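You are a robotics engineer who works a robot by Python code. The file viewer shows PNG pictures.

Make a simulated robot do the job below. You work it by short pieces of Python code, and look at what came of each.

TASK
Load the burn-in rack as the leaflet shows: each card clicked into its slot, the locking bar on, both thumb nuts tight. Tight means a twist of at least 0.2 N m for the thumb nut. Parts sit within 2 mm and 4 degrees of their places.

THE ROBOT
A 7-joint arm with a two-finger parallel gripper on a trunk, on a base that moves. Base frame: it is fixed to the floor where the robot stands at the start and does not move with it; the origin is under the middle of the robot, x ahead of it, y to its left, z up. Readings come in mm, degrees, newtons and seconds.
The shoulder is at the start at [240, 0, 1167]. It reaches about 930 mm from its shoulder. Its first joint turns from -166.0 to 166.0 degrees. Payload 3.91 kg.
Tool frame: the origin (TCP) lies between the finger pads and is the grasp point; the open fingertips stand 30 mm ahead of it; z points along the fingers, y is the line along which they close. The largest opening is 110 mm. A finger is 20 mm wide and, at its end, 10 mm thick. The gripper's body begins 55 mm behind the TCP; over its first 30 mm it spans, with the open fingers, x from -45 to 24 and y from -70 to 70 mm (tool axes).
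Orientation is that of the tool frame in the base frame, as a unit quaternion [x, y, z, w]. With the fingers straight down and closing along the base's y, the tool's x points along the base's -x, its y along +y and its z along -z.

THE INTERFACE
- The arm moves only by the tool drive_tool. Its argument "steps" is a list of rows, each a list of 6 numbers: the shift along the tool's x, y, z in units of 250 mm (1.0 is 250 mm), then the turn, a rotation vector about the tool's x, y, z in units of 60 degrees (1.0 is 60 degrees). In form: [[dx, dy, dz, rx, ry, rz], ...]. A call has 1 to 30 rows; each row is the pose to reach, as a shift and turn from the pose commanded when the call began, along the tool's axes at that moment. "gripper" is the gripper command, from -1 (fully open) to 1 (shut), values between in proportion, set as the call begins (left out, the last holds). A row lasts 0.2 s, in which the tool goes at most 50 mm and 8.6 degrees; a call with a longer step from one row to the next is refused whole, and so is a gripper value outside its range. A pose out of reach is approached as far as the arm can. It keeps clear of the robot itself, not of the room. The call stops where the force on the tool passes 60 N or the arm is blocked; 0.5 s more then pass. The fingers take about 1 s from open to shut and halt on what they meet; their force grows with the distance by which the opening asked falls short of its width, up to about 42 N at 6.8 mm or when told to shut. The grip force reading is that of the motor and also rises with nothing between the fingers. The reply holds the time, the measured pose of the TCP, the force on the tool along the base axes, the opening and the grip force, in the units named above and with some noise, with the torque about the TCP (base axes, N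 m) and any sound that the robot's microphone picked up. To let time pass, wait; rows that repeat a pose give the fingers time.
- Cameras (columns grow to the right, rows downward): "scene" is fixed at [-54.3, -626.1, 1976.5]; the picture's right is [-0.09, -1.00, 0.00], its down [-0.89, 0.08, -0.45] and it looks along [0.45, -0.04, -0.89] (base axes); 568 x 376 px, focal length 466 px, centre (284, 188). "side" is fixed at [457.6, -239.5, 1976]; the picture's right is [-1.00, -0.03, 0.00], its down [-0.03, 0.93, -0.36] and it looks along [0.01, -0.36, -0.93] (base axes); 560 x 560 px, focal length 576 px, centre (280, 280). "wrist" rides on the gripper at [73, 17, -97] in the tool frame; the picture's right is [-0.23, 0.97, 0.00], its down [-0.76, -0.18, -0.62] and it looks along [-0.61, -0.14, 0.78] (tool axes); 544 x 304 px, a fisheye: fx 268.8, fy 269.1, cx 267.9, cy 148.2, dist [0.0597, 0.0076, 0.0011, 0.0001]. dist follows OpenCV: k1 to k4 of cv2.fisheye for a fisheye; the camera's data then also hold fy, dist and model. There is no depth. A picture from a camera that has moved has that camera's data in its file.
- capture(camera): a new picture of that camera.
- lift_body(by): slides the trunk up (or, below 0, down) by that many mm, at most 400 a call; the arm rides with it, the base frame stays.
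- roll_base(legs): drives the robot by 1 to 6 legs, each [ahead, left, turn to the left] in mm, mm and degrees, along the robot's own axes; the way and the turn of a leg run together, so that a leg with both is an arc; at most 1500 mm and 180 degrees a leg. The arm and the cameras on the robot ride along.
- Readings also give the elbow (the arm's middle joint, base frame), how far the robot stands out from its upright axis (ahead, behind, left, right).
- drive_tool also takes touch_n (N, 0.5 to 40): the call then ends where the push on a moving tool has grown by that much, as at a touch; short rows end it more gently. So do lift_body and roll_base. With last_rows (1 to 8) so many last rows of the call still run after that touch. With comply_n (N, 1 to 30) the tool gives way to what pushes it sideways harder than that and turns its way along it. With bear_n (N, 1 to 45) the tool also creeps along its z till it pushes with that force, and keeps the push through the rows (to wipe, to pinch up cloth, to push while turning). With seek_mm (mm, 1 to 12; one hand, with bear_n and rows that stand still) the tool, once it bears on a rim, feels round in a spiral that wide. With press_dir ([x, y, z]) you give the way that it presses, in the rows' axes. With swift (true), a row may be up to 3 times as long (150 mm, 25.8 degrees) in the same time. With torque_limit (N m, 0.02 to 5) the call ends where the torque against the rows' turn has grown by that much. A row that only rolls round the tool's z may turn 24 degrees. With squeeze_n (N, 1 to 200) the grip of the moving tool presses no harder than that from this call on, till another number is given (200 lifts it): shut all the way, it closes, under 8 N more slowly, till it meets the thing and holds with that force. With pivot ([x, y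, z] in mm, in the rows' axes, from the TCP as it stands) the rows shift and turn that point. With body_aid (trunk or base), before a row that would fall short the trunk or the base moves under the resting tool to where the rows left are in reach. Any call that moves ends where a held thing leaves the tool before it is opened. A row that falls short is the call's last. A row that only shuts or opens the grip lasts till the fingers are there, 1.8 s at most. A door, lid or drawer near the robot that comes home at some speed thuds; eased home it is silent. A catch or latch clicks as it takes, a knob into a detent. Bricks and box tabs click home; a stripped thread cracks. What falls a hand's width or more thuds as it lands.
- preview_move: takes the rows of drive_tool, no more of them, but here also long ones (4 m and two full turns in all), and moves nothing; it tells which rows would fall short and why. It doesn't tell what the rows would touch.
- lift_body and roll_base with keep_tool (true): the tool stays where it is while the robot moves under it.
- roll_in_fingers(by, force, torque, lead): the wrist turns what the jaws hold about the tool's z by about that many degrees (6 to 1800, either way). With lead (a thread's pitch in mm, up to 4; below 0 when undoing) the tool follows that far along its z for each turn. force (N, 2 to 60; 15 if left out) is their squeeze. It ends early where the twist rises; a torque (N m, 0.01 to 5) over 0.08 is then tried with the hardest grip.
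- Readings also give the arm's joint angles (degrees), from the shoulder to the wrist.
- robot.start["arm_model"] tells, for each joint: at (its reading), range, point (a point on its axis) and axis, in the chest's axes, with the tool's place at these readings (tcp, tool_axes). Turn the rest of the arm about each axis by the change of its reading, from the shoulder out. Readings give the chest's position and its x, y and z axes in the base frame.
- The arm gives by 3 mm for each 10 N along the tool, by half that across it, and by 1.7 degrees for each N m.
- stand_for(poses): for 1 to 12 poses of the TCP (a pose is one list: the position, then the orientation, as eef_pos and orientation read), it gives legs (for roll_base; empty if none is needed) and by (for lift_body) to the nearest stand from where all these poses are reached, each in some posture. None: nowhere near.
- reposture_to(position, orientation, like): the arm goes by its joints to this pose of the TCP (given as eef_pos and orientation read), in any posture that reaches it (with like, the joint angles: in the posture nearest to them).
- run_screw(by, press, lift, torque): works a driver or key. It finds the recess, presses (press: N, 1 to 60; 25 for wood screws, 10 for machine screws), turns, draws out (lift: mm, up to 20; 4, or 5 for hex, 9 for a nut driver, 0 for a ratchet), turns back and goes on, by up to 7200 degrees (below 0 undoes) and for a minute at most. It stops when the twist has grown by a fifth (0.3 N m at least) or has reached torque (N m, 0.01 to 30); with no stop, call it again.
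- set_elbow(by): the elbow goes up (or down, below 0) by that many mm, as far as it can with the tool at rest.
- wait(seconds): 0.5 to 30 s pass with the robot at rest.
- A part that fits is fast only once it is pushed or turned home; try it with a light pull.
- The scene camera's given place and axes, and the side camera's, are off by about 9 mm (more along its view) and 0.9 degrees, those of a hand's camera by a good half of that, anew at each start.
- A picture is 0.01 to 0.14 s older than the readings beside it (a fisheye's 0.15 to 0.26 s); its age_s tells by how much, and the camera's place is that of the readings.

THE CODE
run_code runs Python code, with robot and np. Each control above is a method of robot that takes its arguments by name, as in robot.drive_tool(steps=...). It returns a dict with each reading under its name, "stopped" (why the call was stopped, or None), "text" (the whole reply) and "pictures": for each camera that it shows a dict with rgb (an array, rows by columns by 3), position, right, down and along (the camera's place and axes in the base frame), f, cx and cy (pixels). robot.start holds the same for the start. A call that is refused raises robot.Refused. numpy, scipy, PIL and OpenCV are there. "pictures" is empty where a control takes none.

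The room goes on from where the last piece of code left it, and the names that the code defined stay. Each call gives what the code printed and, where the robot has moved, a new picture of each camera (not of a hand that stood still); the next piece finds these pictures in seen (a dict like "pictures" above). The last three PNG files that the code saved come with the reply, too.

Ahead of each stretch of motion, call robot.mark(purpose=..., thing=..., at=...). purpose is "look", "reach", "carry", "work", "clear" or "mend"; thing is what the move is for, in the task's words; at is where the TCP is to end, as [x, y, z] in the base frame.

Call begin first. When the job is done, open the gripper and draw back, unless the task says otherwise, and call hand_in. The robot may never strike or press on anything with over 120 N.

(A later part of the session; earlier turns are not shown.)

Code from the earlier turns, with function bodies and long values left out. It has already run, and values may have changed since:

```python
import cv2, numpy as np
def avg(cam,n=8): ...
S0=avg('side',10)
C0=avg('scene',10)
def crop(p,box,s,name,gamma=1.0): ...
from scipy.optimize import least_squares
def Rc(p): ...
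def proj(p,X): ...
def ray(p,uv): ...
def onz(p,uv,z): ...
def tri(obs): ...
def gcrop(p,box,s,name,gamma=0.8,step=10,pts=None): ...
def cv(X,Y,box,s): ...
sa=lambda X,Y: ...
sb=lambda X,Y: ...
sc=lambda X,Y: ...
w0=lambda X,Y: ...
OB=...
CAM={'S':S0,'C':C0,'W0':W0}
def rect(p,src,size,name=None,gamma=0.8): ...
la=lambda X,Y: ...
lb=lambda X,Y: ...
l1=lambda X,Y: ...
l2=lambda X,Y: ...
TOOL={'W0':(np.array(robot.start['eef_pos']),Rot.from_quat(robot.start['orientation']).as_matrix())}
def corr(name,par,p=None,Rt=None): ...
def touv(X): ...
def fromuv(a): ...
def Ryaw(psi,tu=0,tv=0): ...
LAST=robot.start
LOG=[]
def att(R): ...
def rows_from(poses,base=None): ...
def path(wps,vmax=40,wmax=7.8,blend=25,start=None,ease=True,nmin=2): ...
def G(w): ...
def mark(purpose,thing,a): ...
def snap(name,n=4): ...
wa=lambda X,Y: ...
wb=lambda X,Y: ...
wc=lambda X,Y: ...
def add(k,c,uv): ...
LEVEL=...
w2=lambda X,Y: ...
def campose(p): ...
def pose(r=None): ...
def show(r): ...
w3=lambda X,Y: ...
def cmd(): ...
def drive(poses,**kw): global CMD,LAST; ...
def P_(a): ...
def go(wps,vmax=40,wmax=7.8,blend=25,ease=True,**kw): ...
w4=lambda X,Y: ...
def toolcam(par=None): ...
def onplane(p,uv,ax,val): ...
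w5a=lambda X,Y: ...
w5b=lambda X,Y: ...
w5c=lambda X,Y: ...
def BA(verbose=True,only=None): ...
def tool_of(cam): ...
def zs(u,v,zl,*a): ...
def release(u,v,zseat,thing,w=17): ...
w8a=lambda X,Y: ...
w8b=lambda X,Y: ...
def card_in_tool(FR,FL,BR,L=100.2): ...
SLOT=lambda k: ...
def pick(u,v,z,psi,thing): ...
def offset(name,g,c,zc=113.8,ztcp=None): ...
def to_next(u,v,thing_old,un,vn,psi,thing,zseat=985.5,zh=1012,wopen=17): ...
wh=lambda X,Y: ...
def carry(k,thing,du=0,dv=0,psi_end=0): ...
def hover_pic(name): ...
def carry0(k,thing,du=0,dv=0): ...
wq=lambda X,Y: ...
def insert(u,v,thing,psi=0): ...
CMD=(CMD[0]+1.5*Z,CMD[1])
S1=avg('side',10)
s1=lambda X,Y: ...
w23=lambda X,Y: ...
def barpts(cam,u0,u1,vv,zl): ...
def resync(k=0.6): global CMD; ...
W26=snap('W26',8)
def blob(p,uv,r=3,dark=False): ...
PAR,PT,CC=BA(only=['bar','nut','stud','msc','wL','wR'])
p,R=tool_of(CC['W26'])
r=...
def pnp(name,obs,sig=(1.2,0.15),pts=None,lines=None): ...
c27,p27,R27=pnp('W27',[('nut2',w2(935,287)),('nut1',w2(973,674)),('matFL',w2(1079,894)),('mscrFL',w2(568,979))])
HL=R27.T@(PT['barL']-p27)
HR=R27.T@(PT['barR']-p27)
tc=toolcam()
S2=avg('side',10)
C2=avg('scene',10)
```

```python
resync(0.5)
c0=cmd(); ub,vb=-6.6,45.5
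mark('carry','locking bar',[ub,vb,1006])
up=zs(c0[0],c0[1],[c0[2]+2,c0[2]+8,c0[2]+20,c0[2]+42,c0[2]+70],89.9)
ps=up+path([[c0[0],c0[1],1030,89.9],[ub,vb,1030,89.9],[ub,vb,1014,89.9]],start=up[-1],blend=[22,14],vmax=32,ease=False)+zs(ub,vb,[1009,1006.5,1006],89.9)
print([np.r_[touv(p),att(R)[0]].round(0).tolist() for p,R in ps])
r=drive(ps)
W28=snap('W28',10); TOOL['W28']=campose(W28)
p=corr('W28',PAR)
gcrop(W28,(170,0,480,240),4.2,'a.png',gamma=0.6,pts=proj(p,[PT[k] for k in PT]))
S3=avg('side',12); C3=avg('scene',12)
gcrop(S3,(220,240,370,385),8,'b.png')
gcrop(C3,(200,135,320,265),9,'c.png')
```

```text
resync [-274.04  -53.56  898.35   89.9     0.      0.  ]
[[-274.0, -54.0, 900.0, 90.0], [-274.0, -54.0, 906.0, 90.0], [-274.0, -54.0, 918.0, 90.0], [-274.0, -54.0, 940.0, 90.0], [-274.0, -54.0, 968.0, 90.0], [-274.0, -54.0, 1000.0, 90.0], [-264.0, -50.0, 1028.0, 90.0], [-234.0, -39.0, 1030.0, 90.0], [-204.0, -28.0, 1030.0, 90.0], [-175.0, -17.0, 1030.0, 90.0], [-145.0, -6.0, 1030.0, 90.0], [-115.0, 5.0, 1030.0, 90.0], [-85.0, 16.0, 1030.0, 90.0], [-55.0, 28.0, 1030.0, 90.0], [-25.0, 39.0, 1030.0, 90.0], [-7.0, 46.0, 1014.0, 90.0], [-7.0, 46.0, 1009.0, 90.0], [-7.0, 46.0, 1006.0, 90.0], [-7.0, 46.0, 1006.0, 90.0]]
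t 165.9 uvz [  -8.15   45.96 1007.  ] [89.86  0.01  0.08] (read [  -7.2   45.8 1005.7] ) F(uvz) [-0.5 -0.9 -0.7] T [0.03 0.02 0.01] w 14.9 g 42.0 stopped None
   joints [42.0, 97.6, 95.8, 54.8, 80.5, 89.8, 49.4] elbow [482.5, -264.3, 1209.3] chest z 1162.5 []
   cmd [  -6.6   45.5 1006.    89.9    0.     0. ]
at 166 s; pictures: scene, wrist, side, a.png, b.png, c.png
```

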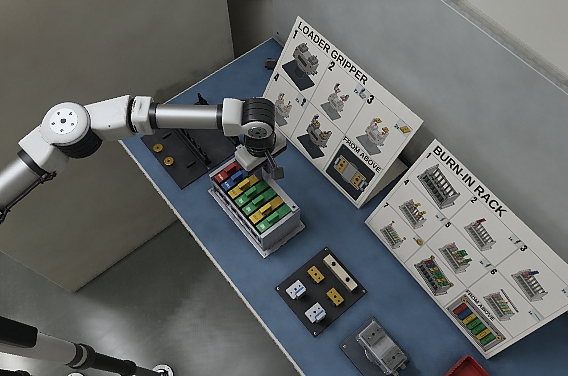

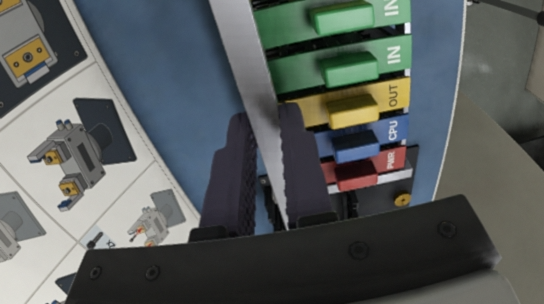

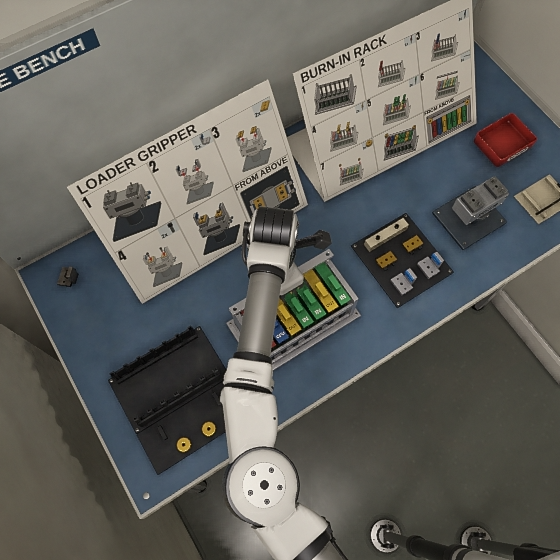

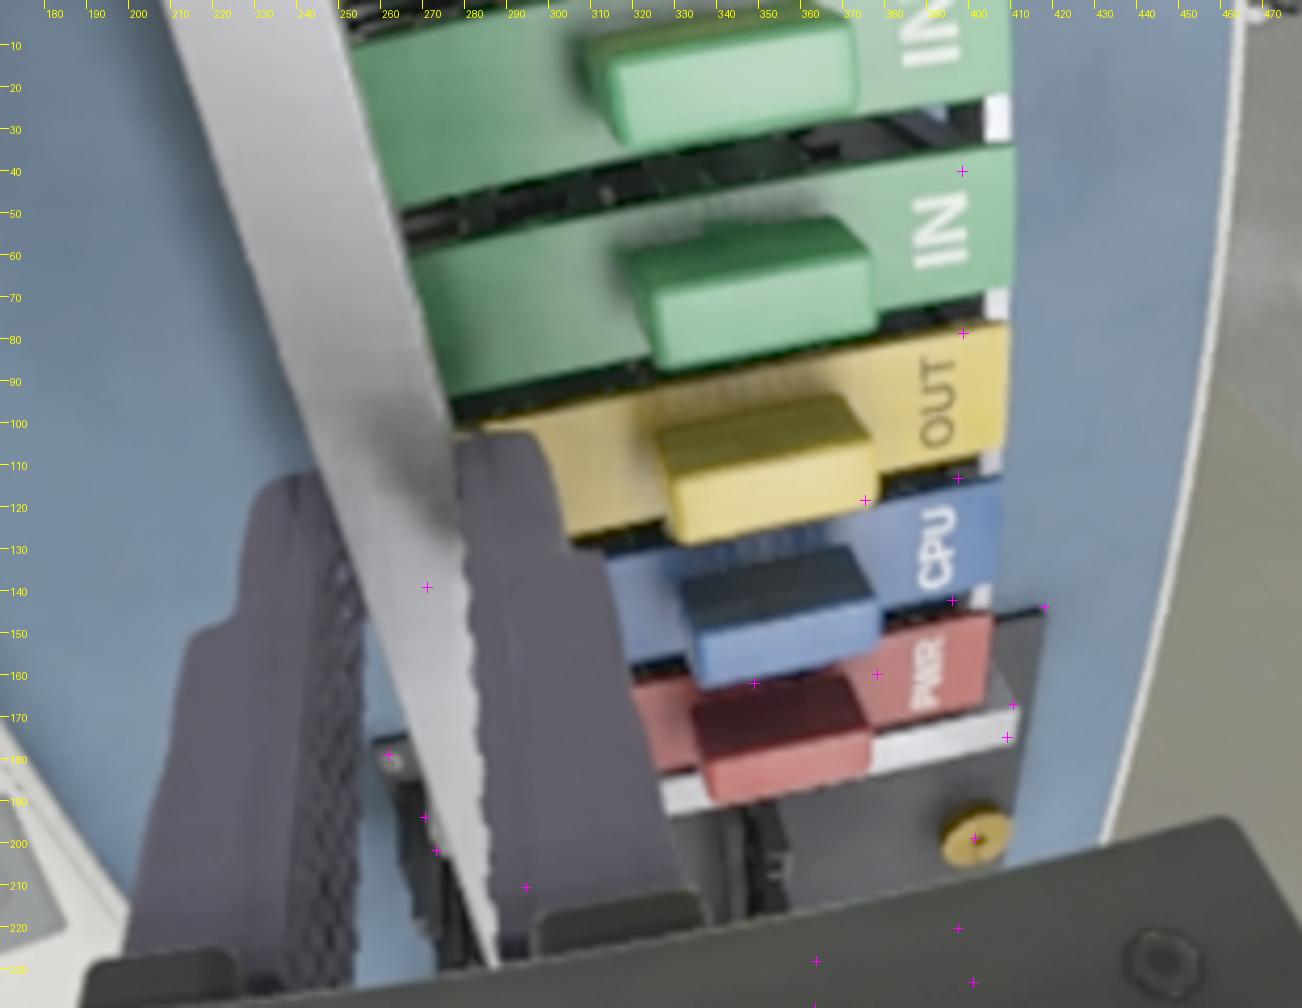

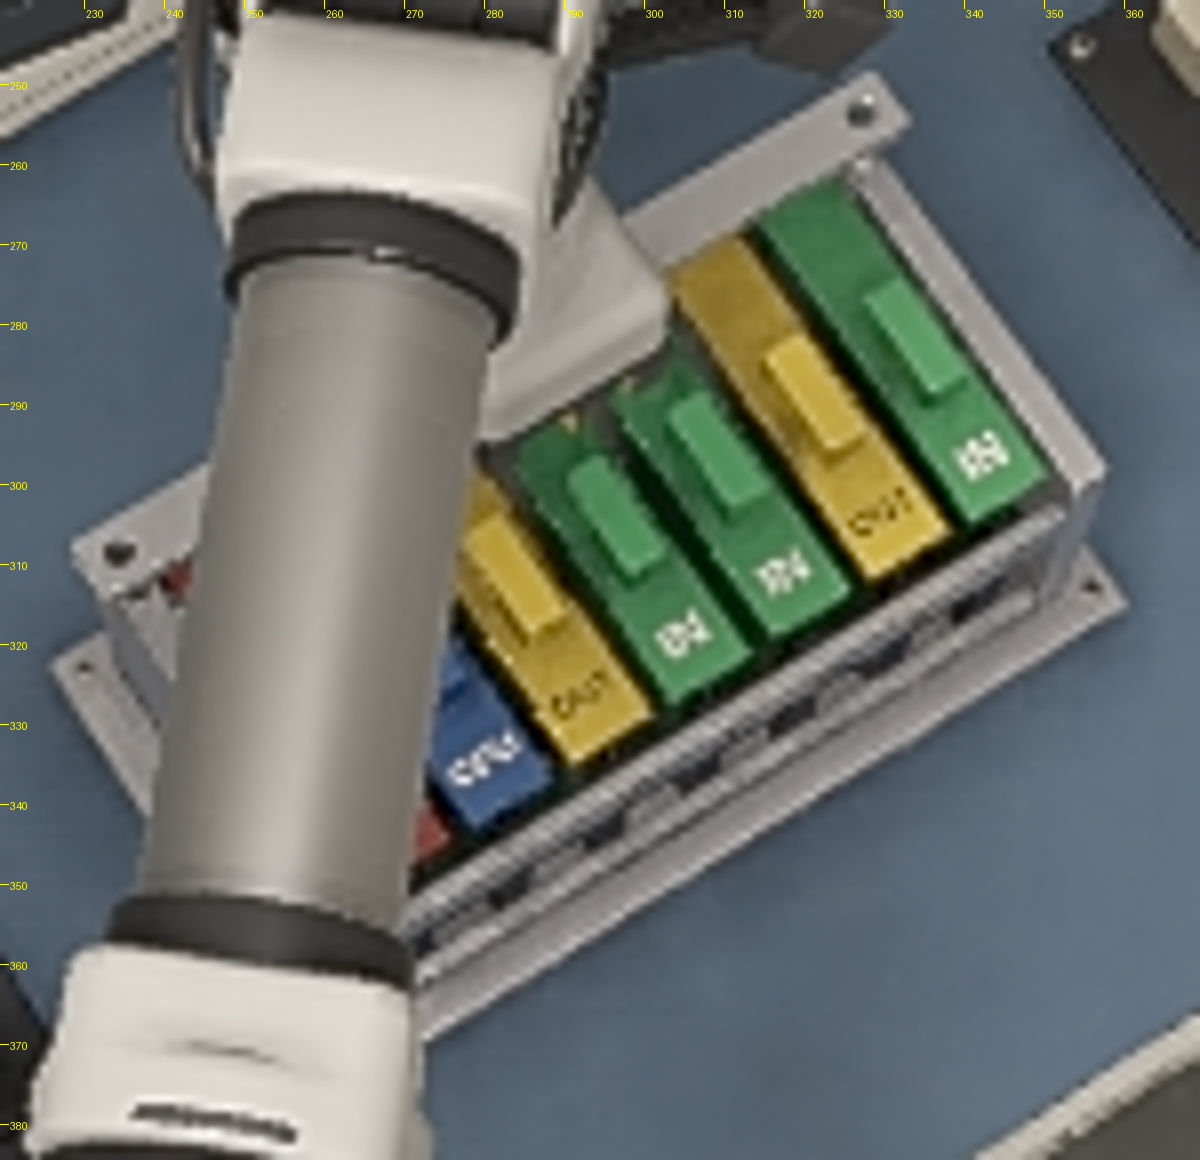

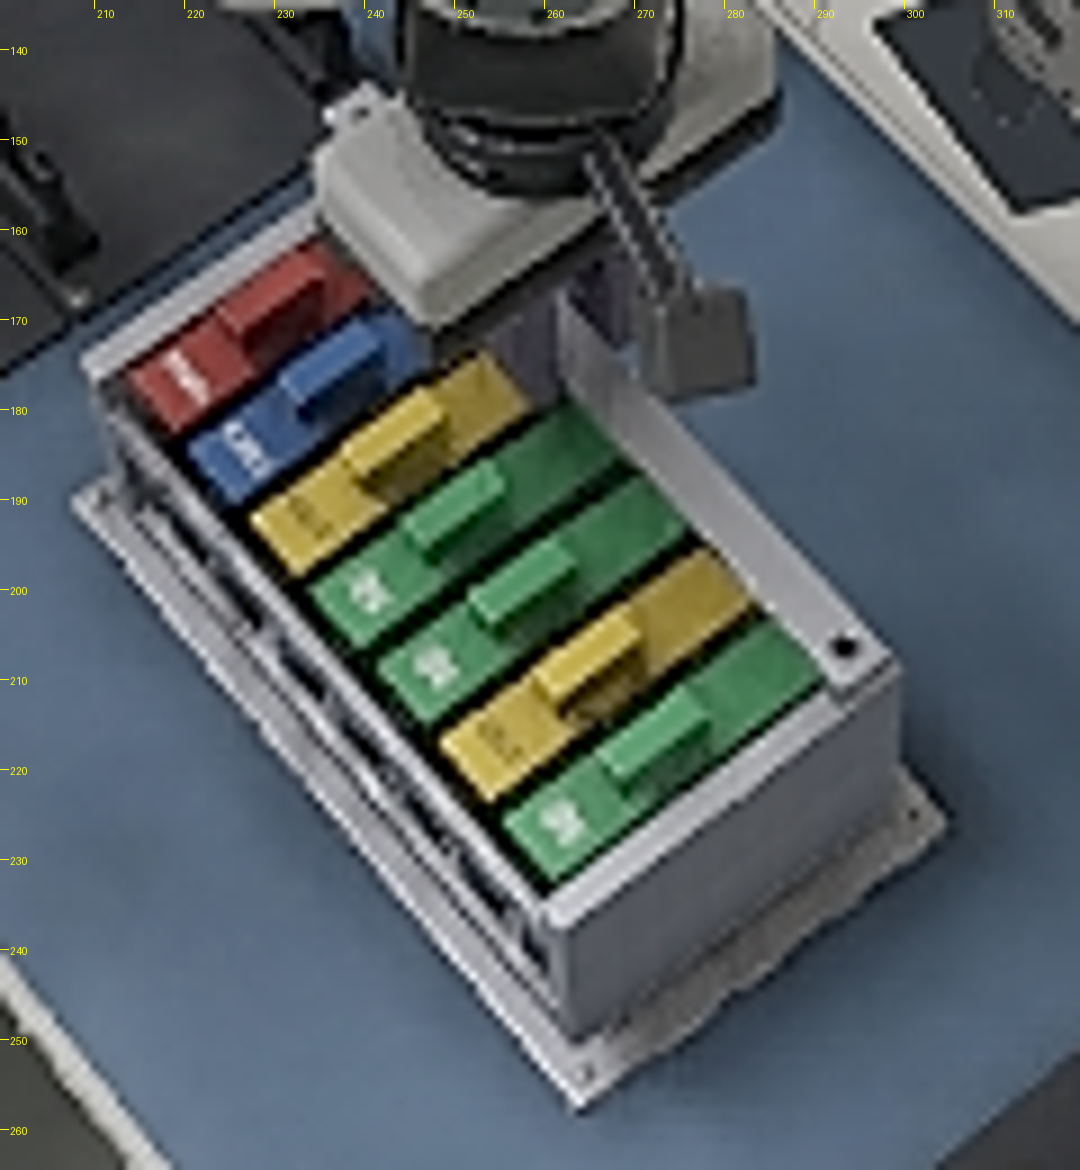

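```python
w28=lambda X,Y:cv(X,Y,(170,0),4.2)
c28,p28,R28=pnp('W28',[('wLfr',w28(1020,708)),('wLfl',w28(1014,744)),('nut2',w28(978,840)),('matFR',w28(1045,608)),('mscrBR',w28(393,760))])
for H in (HL,HR): print('wrist-based hole',touv(p28+R28@(H+[0,0.4,0])).round(2))
hR_s=blob(S3,cv(861,113,(220,240),8),2,True); hL_s=blob(S3,cv(119,552,(220,240),8),2,True); hR_c=blob(C3,cv(844,647,(200,135),9),2,True); hL_c=blob(C3,cv(361,113,(200,135),9),1,True)
# blob offsets against the hand-picked convention
print('bias',blob(S0,OB['barR']['S'],2,True)-OB['barR']['S'],blob(S0,OB['barL']['S'],2,True)-OB['barL']['S'],blob(C0,OB['barR']['C'],2,True)-OB['barR']['C'],blob(C0,OB['barL']['C'],2,True)-OB['barL']['C'])
for a,b in [(hR_s,hR_c),(hL_s,hL_c)]:
    X,e=tri([(CC['S'],a),(CC['C'],b)]); print(touv(X).round(2),e,[touv(onz(CC['S'],a,z)).round(2) for z in (984,985)],touv(onz(CC['C'],b,984.5)).round(2))
for k in ['studL','studR']: print(k,touv(PT[k]).round(2))
# bar edges, subpixel
g=W28['f32']; tc=toolcam(); E=[]
for row in range(2,100,6):
    ln=g[row,:,0]; c=int(proj(tc,[[68-row*0.47,-8,21.9]])[0][0]); seg=ln[c-6:c+7]; d=np.diff(seg); d=np.clip(d-0.3*d.max(),0,None); x=c-6+0.5+(d*np.arange(len(d))).sum()/d.sum()
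    E.append(onplane(tc,(x,row),2,21.9))
E=np.array(E); print(E[:,:2].round(2).tolist(), np.degrees(np.polyfit(E[:,0],E[:,1],1)[0]))
```

```text
W28 tool [  -7.28   46.98 1006.07] [89.79 -0.12  0.07] res [[-0.3, 0.2], [-0.1, -0.5], [0.1, 0.1], [0.6, 0.4], [-0.2, -0.3]]
wrist-based hole [-95.52  47.24 984.53]
wrist-based hole [110.21  46.56 984.09]
bias [0.10951679 0.23222337] [0.17064095 0.08627798] [0.05480273 0.13248402] [-0.04247635 -0.01838766]
[109.66  46.34 982.08] [array([0. , 0.1]), array([ 0., -0.])] [array([109.07,  45.88, 984.  ]), array([108.75,  45.55, 985.  ])] [110.47  45.44 984.5 ]
[-96.52  46.22 985.36] [array([-0. , -0.1]), array([-0.,  0.])] [array([-96.37,  46.54, 984.  ]), array([-96.48,  46.21, 985.  ])] [-97.01  46.61 984.5 ]
studL [-94.7   45.73 973.06]
studR [110.81  45.2  973.2 ]
[[67.62, -7.93], [64.97, -7.97], [62.27, -7.93], [59.56, -7.91], [56.8, -7.86], [54.03, -7.88], [51.24, -7.95], [48.42, -8.05], [45.5, -7.94], [42.56, -7.92], [39.6, -8.0], [36.54, -7.93], [33.44, -7.91], [30.28, -7.88], [27.1, -8.04], [23.77, -7.88], [20.4, -7.87]] -0.01886757743569228
at 166 s; pictures: none, as the robot has not moved
```

```python
def barcheck(name):
    global S3,C3
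    W=snap(name,8); S3=avg('side',12); C3=avg('scene',12); p,R=pose()
    guess=[p+R@H for H in (HL,HR)]
    out=[]
    for X,k in zip(guess,['studL','studR']):
        a=blob(S3,proj(CC['S'],X)[0],2,True)-[0.14,0.16]; 
        print(k,'side hole - stud',(touv(onz(CC['S'],a,X[2]))-touv(PT[k])).round(2))
    b=blob(C3,proj(CC['C'],guess[1])[0],2,True)-[0.0,0.06]
    X,e=tri([(CC['S'],a),(CC['C'],b)]); print('R triangulated - stud',(touv(X)-touv(PT['studR'])).round(2))
    # wrist: track patches from W28
    obs=[]
    for k,xy in [('wLfr',(1020,708)),('wLfl',(1014,744)),('nut2',(978,840)),('matFR',(1045,608)),('mscrBR',(393,760))]:
        uv=w28(*xy); obs.append((k,track(W28,W,uv,proj(corr(name,PAR),PT[k])[0]-proj(corr('W28',PAR),PT[k])[0])))
    c,p,R=pnp(name,obs)
    for H,k in zip((HL,HR),['studL','studR']): print('wrist hole - stud',(touv(p+R@(H+[0,0.4,0]))-touv(PT[k])).round(2))
def track(A,B,uv,shift=(0,0),win=11):
    a=cv2.cvtColor(A['rgb'],cv2.COLOR_RGB2GRAY); b=cv2.cvtColor(B['rgb'],cv2.COLOR_RGB2GRAY)
    p0=np.float32([[uv]]); p1=np.float32([[np.array(uv)+shift]])
    q,st,err=cv2.calcOpticalFlowPyrLK(a,b,p0,p1,winSize=(win,win),maxLevel=0,flags=cv2.OPTFLOW_USE_INITIAL_FLOW,criteria=(3,50,0.001))
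    return q[0,0].astype(float)
ub,vb=-5.6,44.6
r=drive(zs(ub,vb,[1004.5,1003.5,1003.2],89.93),touch_n=3)
barcheck('W29')
```

```text
t 166.9 uvz [  -4.76   45.03 1004.2 ] [89.74 -0.11  0.1 ] (read [  -5.2   44.2 1004.8] ) F(uvz) [-0.5  0.5  0.1] T [-0.03 -0.01 -0.02] w 14.9 g 42.4 stopped None
   joints [42.2, 97.4, 95.8, 54.8, 80.6, 89.6, 49.3] elbow [478.7, -266.9, 1204.8] chest z 1162.6 []
   cmd [  -5.6    44.6  1003.2    89.93    0.      0.  ]
studL side hole - stud [0.55 0.16 9.65]
studR side hole - stud [0.67 0.24 8.93]
R triangulated - stud [1.26 0.32 6.95]
W29 tool [  -4.11   46.28 1004.02] [89.72 -0.19  0.13] res [[-0.3, 0.4], [-0.1, -0.7], [0.3, -0.1], [0.5, 0.4], [-0.3, -0.1]]
wrist hole - stud [2.33 0.89 9.51]
wrist hole - stud [2.54 0.51 8.72]
at 167 s; pictures: scene, wrist, side
```

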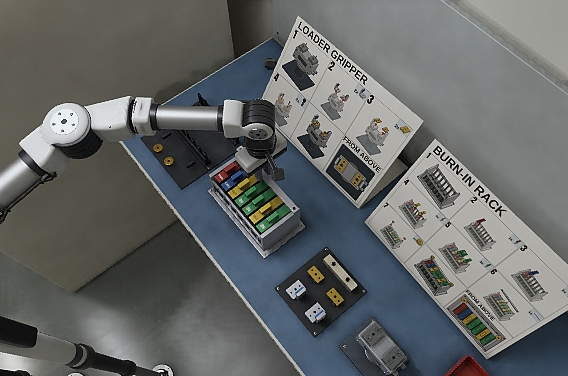

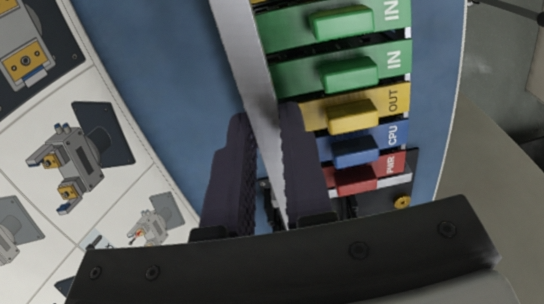

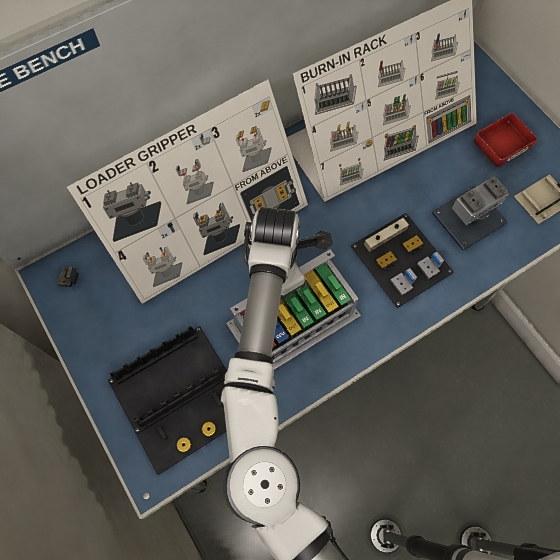

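```python
ub,vb=-6.4,44.3
mark('carry','locking bar',[ub,vb,985])
r=drive(zs(ub,vb,[1002.5,1001.5,1000.5,999.5,998.5,997,995,993,991,989,987.5,986,984.5,983,981.5],89.95),touch_n=3)
barcheck('W30')
gcrop(S3,(220,240,370,330),8,'b.png')
gcrop(C3,(225,135,320,230),9,'c.png')
gcrop(CAM['W30'],(170,0,480,240),4.2,'a.png',gamma=0.6)
```

```text
t 170.1 uvz [ -6.67  43.58 987.69] [89.93 -0.03  0.08] (read [ -5.7  43.3 987.1] ) F(uvz) [-0.3  0.4  1.6] T [ 0.02 -0.01 -0.02] w 14.9 g 41.6 stopped stopped in row 14: the force on the tool changed by as much as was asked; the commanded pose now lies on the row's line, as far along as the tool got
   joints [41.5, 96.3, 96.5, 56.1, 81.2, 88.2, 48.7] elbow [485.2, -264.8, 1199.0] chest z 1162.5 ["stopped in row 14: the force on the tool changed by as much as was asked; the commanded pose now lies on the row's line, as far along as the tool got"]
   cmd [ -6.4   44.3  987.4   89.95   0.     0.  ]
studL side hole - stud [-0.79 -1.43 -6.9 ]
studR side hole - stud [-0.72 -0.26 -7.52]
R triangulated - stud [-0.07  0.08 -9.7 ]
W30 tool [ -6.27  44.57 986.56] [89.6  -0.16  0.17] res [[-0.2, 0.2], [0.1, -0.8], [-2.3, 1.9], [0.9, 0.1], [0.1, -0.3]]
wrist hole - stud [ 0.15 -0.62 -7.9 ]
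wrist hole - stud [ 0.36 -1.45 -8.84]
at 170 s; pictures: scene, wrist, side, b.png, c.png, a.png
```

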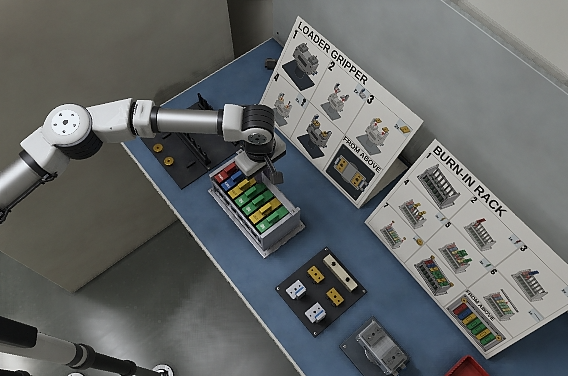

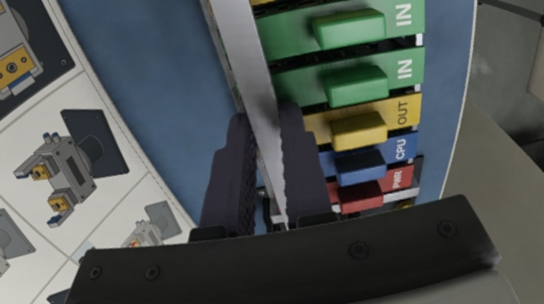

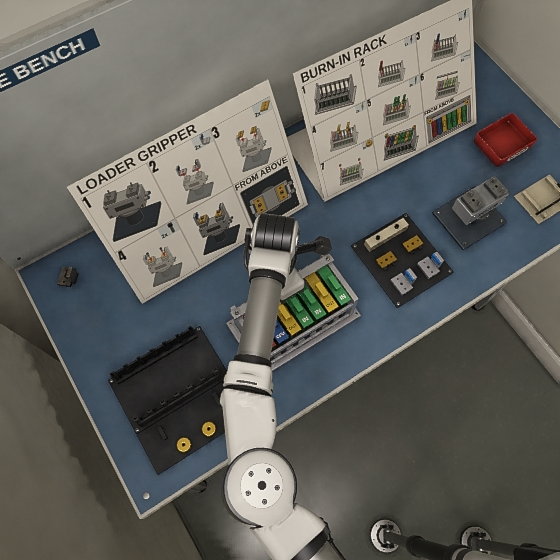

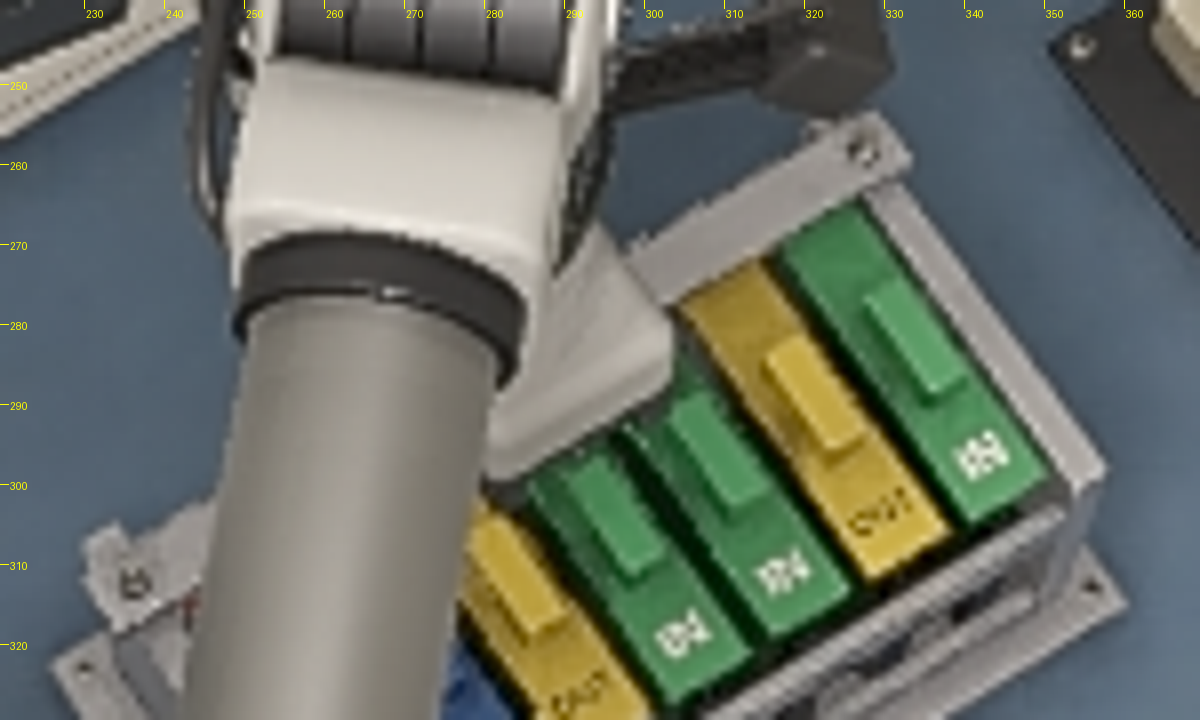

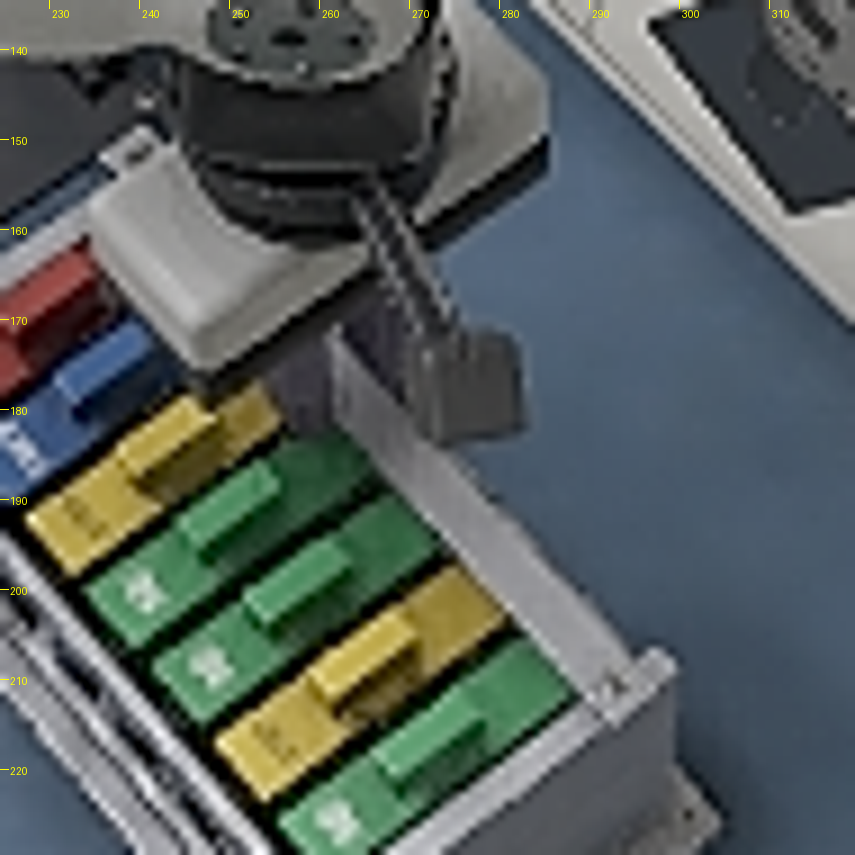

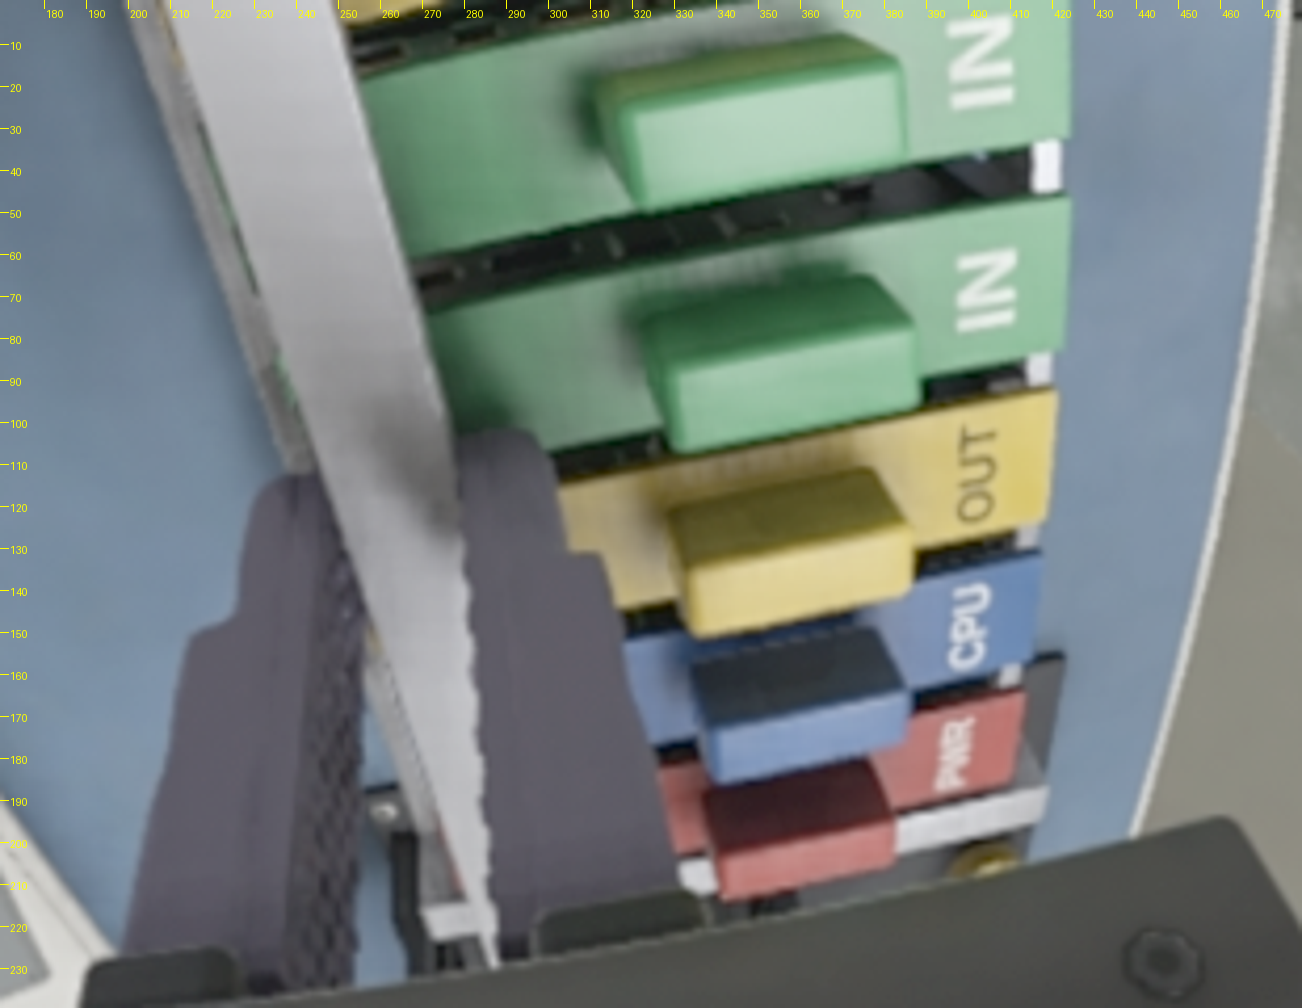

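```python
mark('clear','locking bar',[ub,vb,1015])
r=drive([CMD]*4+zs(ub,vb,[992,1003,1016],89.95),gripper=G(24))
W31=snap('W31',6)
un,vn=touv(PT['nut2'])[:2]
mark('reach','thumb nut',[un,vn,925])
ps=path([[ub,vb,1036,90],[-170,-60,1030,90],[un,vn,1000,90],[un,vn,925,90]],start=CMD,blend=[14,50,45],vmax=38)
print([np.r_[touv(p),att(R)[0]].round(0).tolist() for p,R in ps])
r=drive(ps,gripper=G(36))
W32=snap('W32',8); TOOL['W32']=campose(W32)
gcrop(W32,(130,0,420,240),4.5,'a.png',gamma=0.6)
S4=avg('side',12); C4=avg('scene',12)
gcrop(S4,(220,240,370,385),8,'b.png')
gcrop(C4,(200,135,320,265),9,'c.png')
```

```text
t 172.4 uvz [  -6.47   43.19 1014.92] [89.77 -0.01  0.1 ] (read [  -5.4   44.8 1014.8] ) F(uvz) [-0.2 -0.7 -0.4] T [ 0.    0.04 -0.03] w 23.9 g 0.0 stopped None
   joints [42.0, 98.3, 95.4, 55.0, 80.2, 90.4, 49.2] elbow [480.6, -262.2, 1208.8] chest z 1162.5 []
   cmd [  -6.4    44.3  1016.     89.95    0.      0.  ]
[[-9.0, 43.0, 1033.0, 90.0], [-37.0, 24.0, 1035.0, 90.0], [-67.0, 6.0, 1034.0, 90.0], [-96.0, -13.0, 1033.0, 90.0], [-126.0, -32.0, 1032.0, 90.0], [-155.0, -50.0, 1029.0, 90.0], [-185.0, -66.0, 1023.0, 90.0], [-216.0, -80.0, 1012.0, 90.0], [-241.0, -91.0, 991.0, 90.0], [-248.0, -94.0, 958.0, 90.0], [-248.0, -94.0, 935.0, 90.0], [-248.0, -94.0, 925.0, 90.0]]
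t 174.9 uvz [-234.42  -86.13  994.33] [89.78  0.01  0.1 ] (read [-235.3  -86.7  992.5] ) F(uvz) [-0.  -0.4 -0.4] T [ 0.02 -0.01  0.02] w 35.9 g 0.1 stopped stopped in row 11: the arm was blocked (forearm on something outside); the commanded pose is now the measured one
   joints [-1.2, 99.5, 93.1, 98.3, 81.0, 85.7, 49.4] elbow [595.2, -29.0, 1220.0] chest z 1162.6 ['the forearm leant on something, up to 22 N', 'stops so far: 1', 'stopped in row 11: the arm was blocked (forearm on something outside); the commanded pose is now the measured one']
   cmd [-235.73  -88.53  995.54   90.      0.      0.  ]
at 175 s; pictures: scene, wrist, side, a.png, b.png, c.png
```

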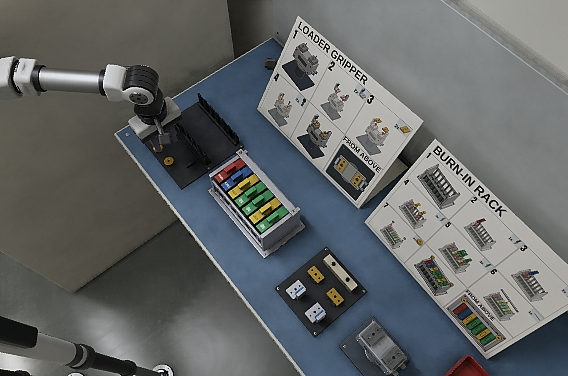

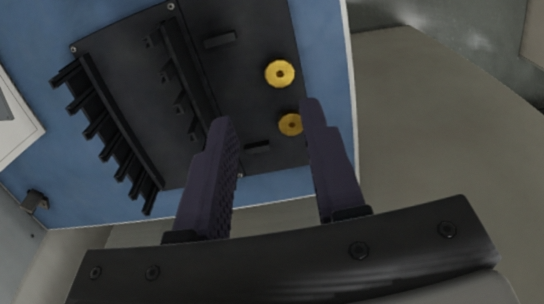

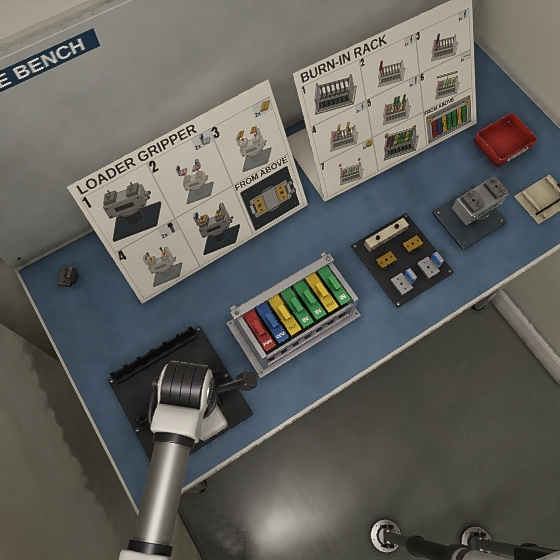

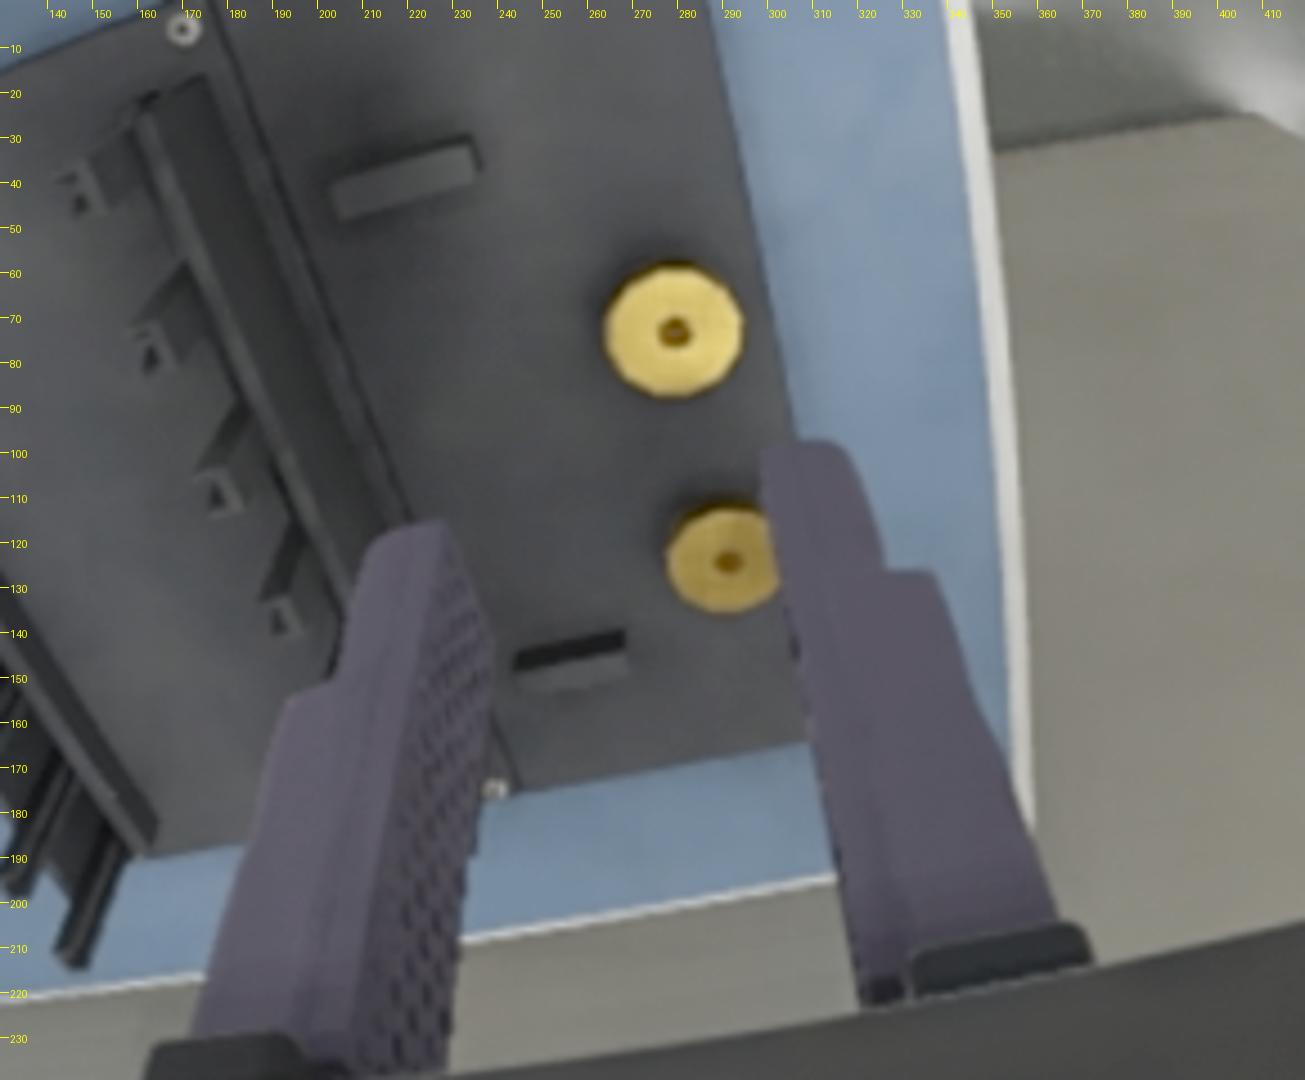

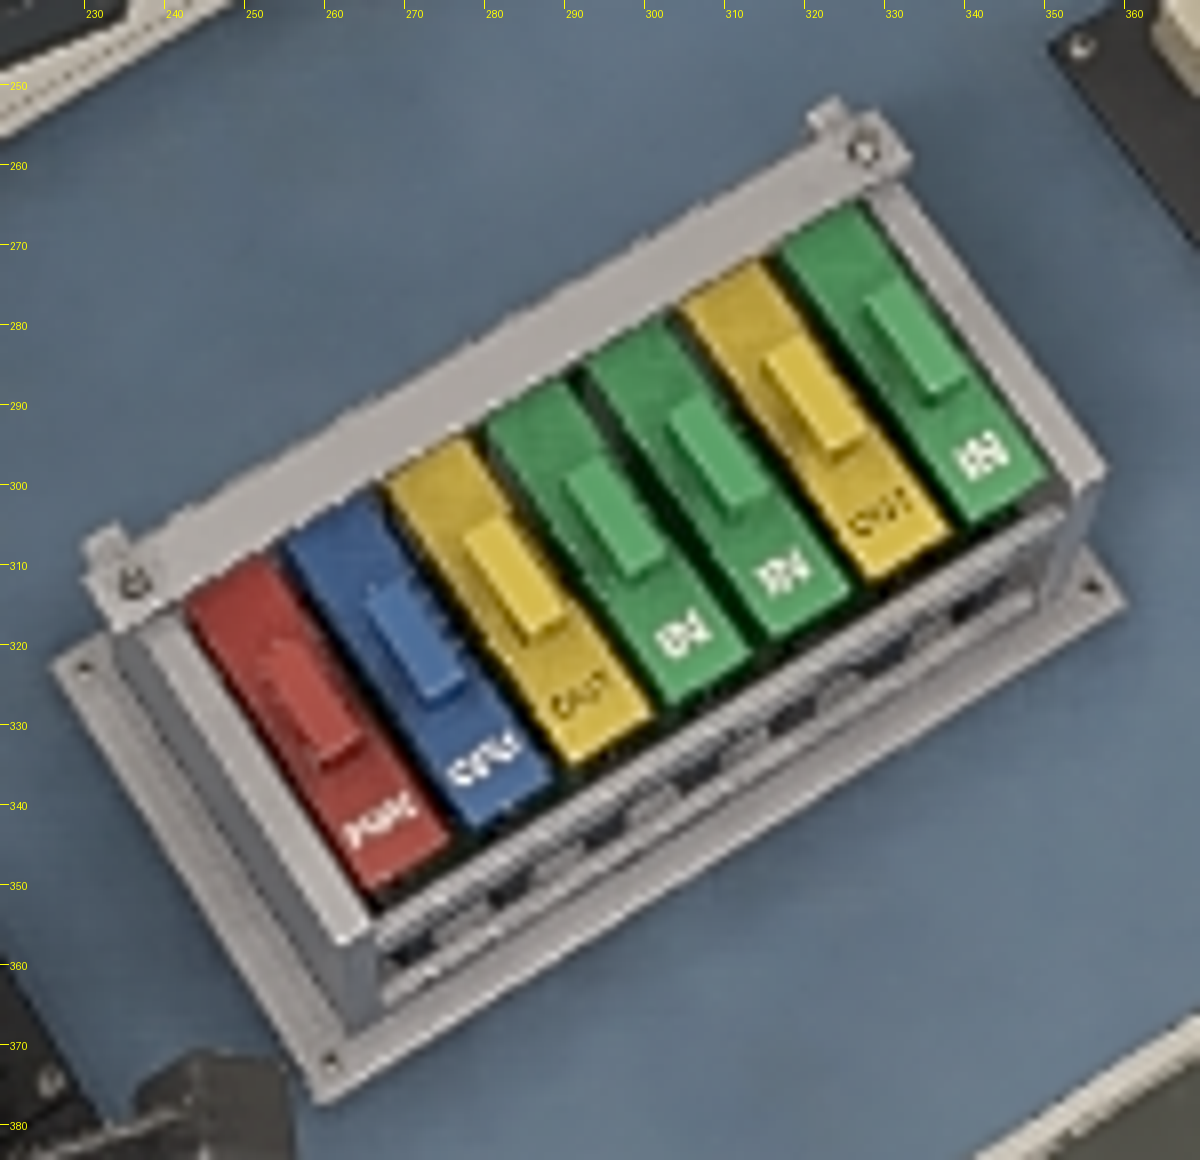

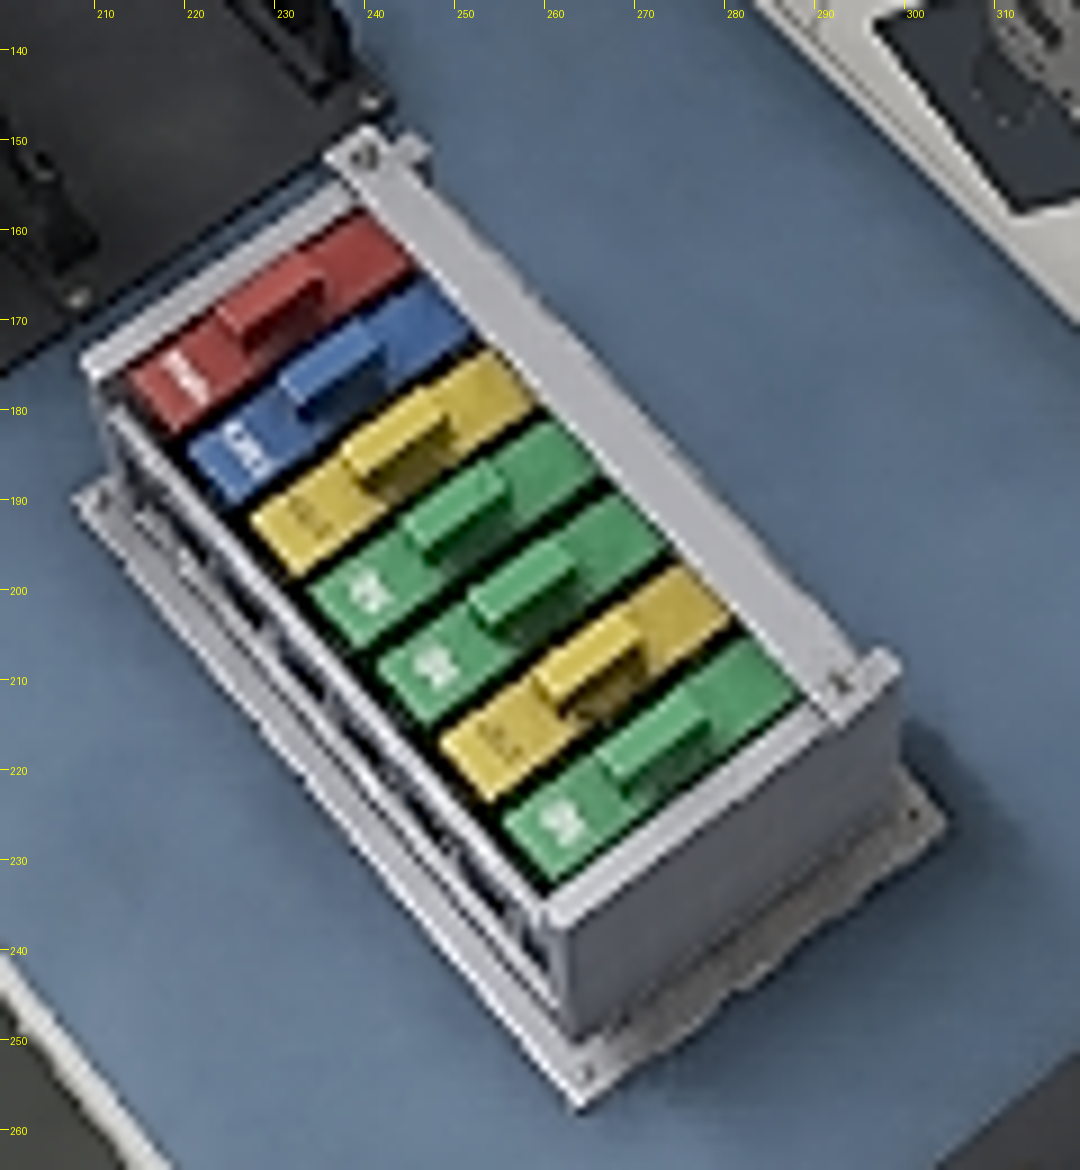

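```python
print(LAST['text'])
gcrop(C4,(0,0,300,376),3.4,'a.png',gamma=0.7,step=20)
gcrop(S4,(0,200,300,560),3.4,'b.png',gamma=0.7,step=20)
gcrop(W32,(272,0,544,304),4,'c.png',gamma=0.7,step=20)
for r_ in LOG:
    e=touv(r_['elbow'])
    if e[0]<-400: print(r_['t'],e.round(0),r_['joint angles'])
```

```text
t: 174.9
eef_pos: [590.2, -388.5, 992.5]
orientation: [-0.294, 0.956, 0.0, 0.0]
wrist_force: [-0.2, 0.3, -0.4]
wrist_torque: [-0.02, 0.0, 0.02]
gripper_width: 35.9
grasp_force: 0.1
joint angles: [-1.2, 99.5, 93.1, 98.3, 81.0, 85.7, 49.4]
elbow: [595.2, -29.0, 1220.0]
joints allow a turn about the tool's z of: [120.0, -230.0]
the forearm leant on something, up to 22 N
trunk travel left (down, up): [-678.0, 5.0]
robot x, y, heading: [-0.9, 2.8, 0.0]
stands out: [669.0, 340.0, 340.0, 449.0]
chest position: [140.6, -1.7, 1162.6]
chest axes: [[1.0, -0.0002, 0.0004], [0.0002, 1.0, 0.0006], [-0.0004, -0.0006, 1.0]]
stops so far: 1
stopped in row 11: the arm was blocked (forearm on something outside); the commanded pose is now the measured one
75.6 [-403. -334. 1175.] [8.9, 92.4, 89.6, 60.8, 88.1, 91.5, 165.7]
76.4 [-404. -331. 1176.] [8.9, 92.4, 89.6, 60.8, 88.1, 91.5, 165.7]
158.5 [-444. -372. 1188.] [0.5, 94.9, 97.1, 88.7, 84.9, 83.1, 57.2]
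161.1 [-439. -370. 1165.] [0.9, 91.5, 100.4, 88.5, 88.2, 79.7, 56.7]
161.8 [-439. -370. 1165.] [0.9, 91.5, 100.4, 88.5, 88.2, 79.7, 56.7]
174.9 [-443. -381. 1220.] [-1.2, 99.5, 93.1, 98.3, 81.0, 85.7, 49.4]
at 175 s; pictures: a.png, b.png, c.png
```

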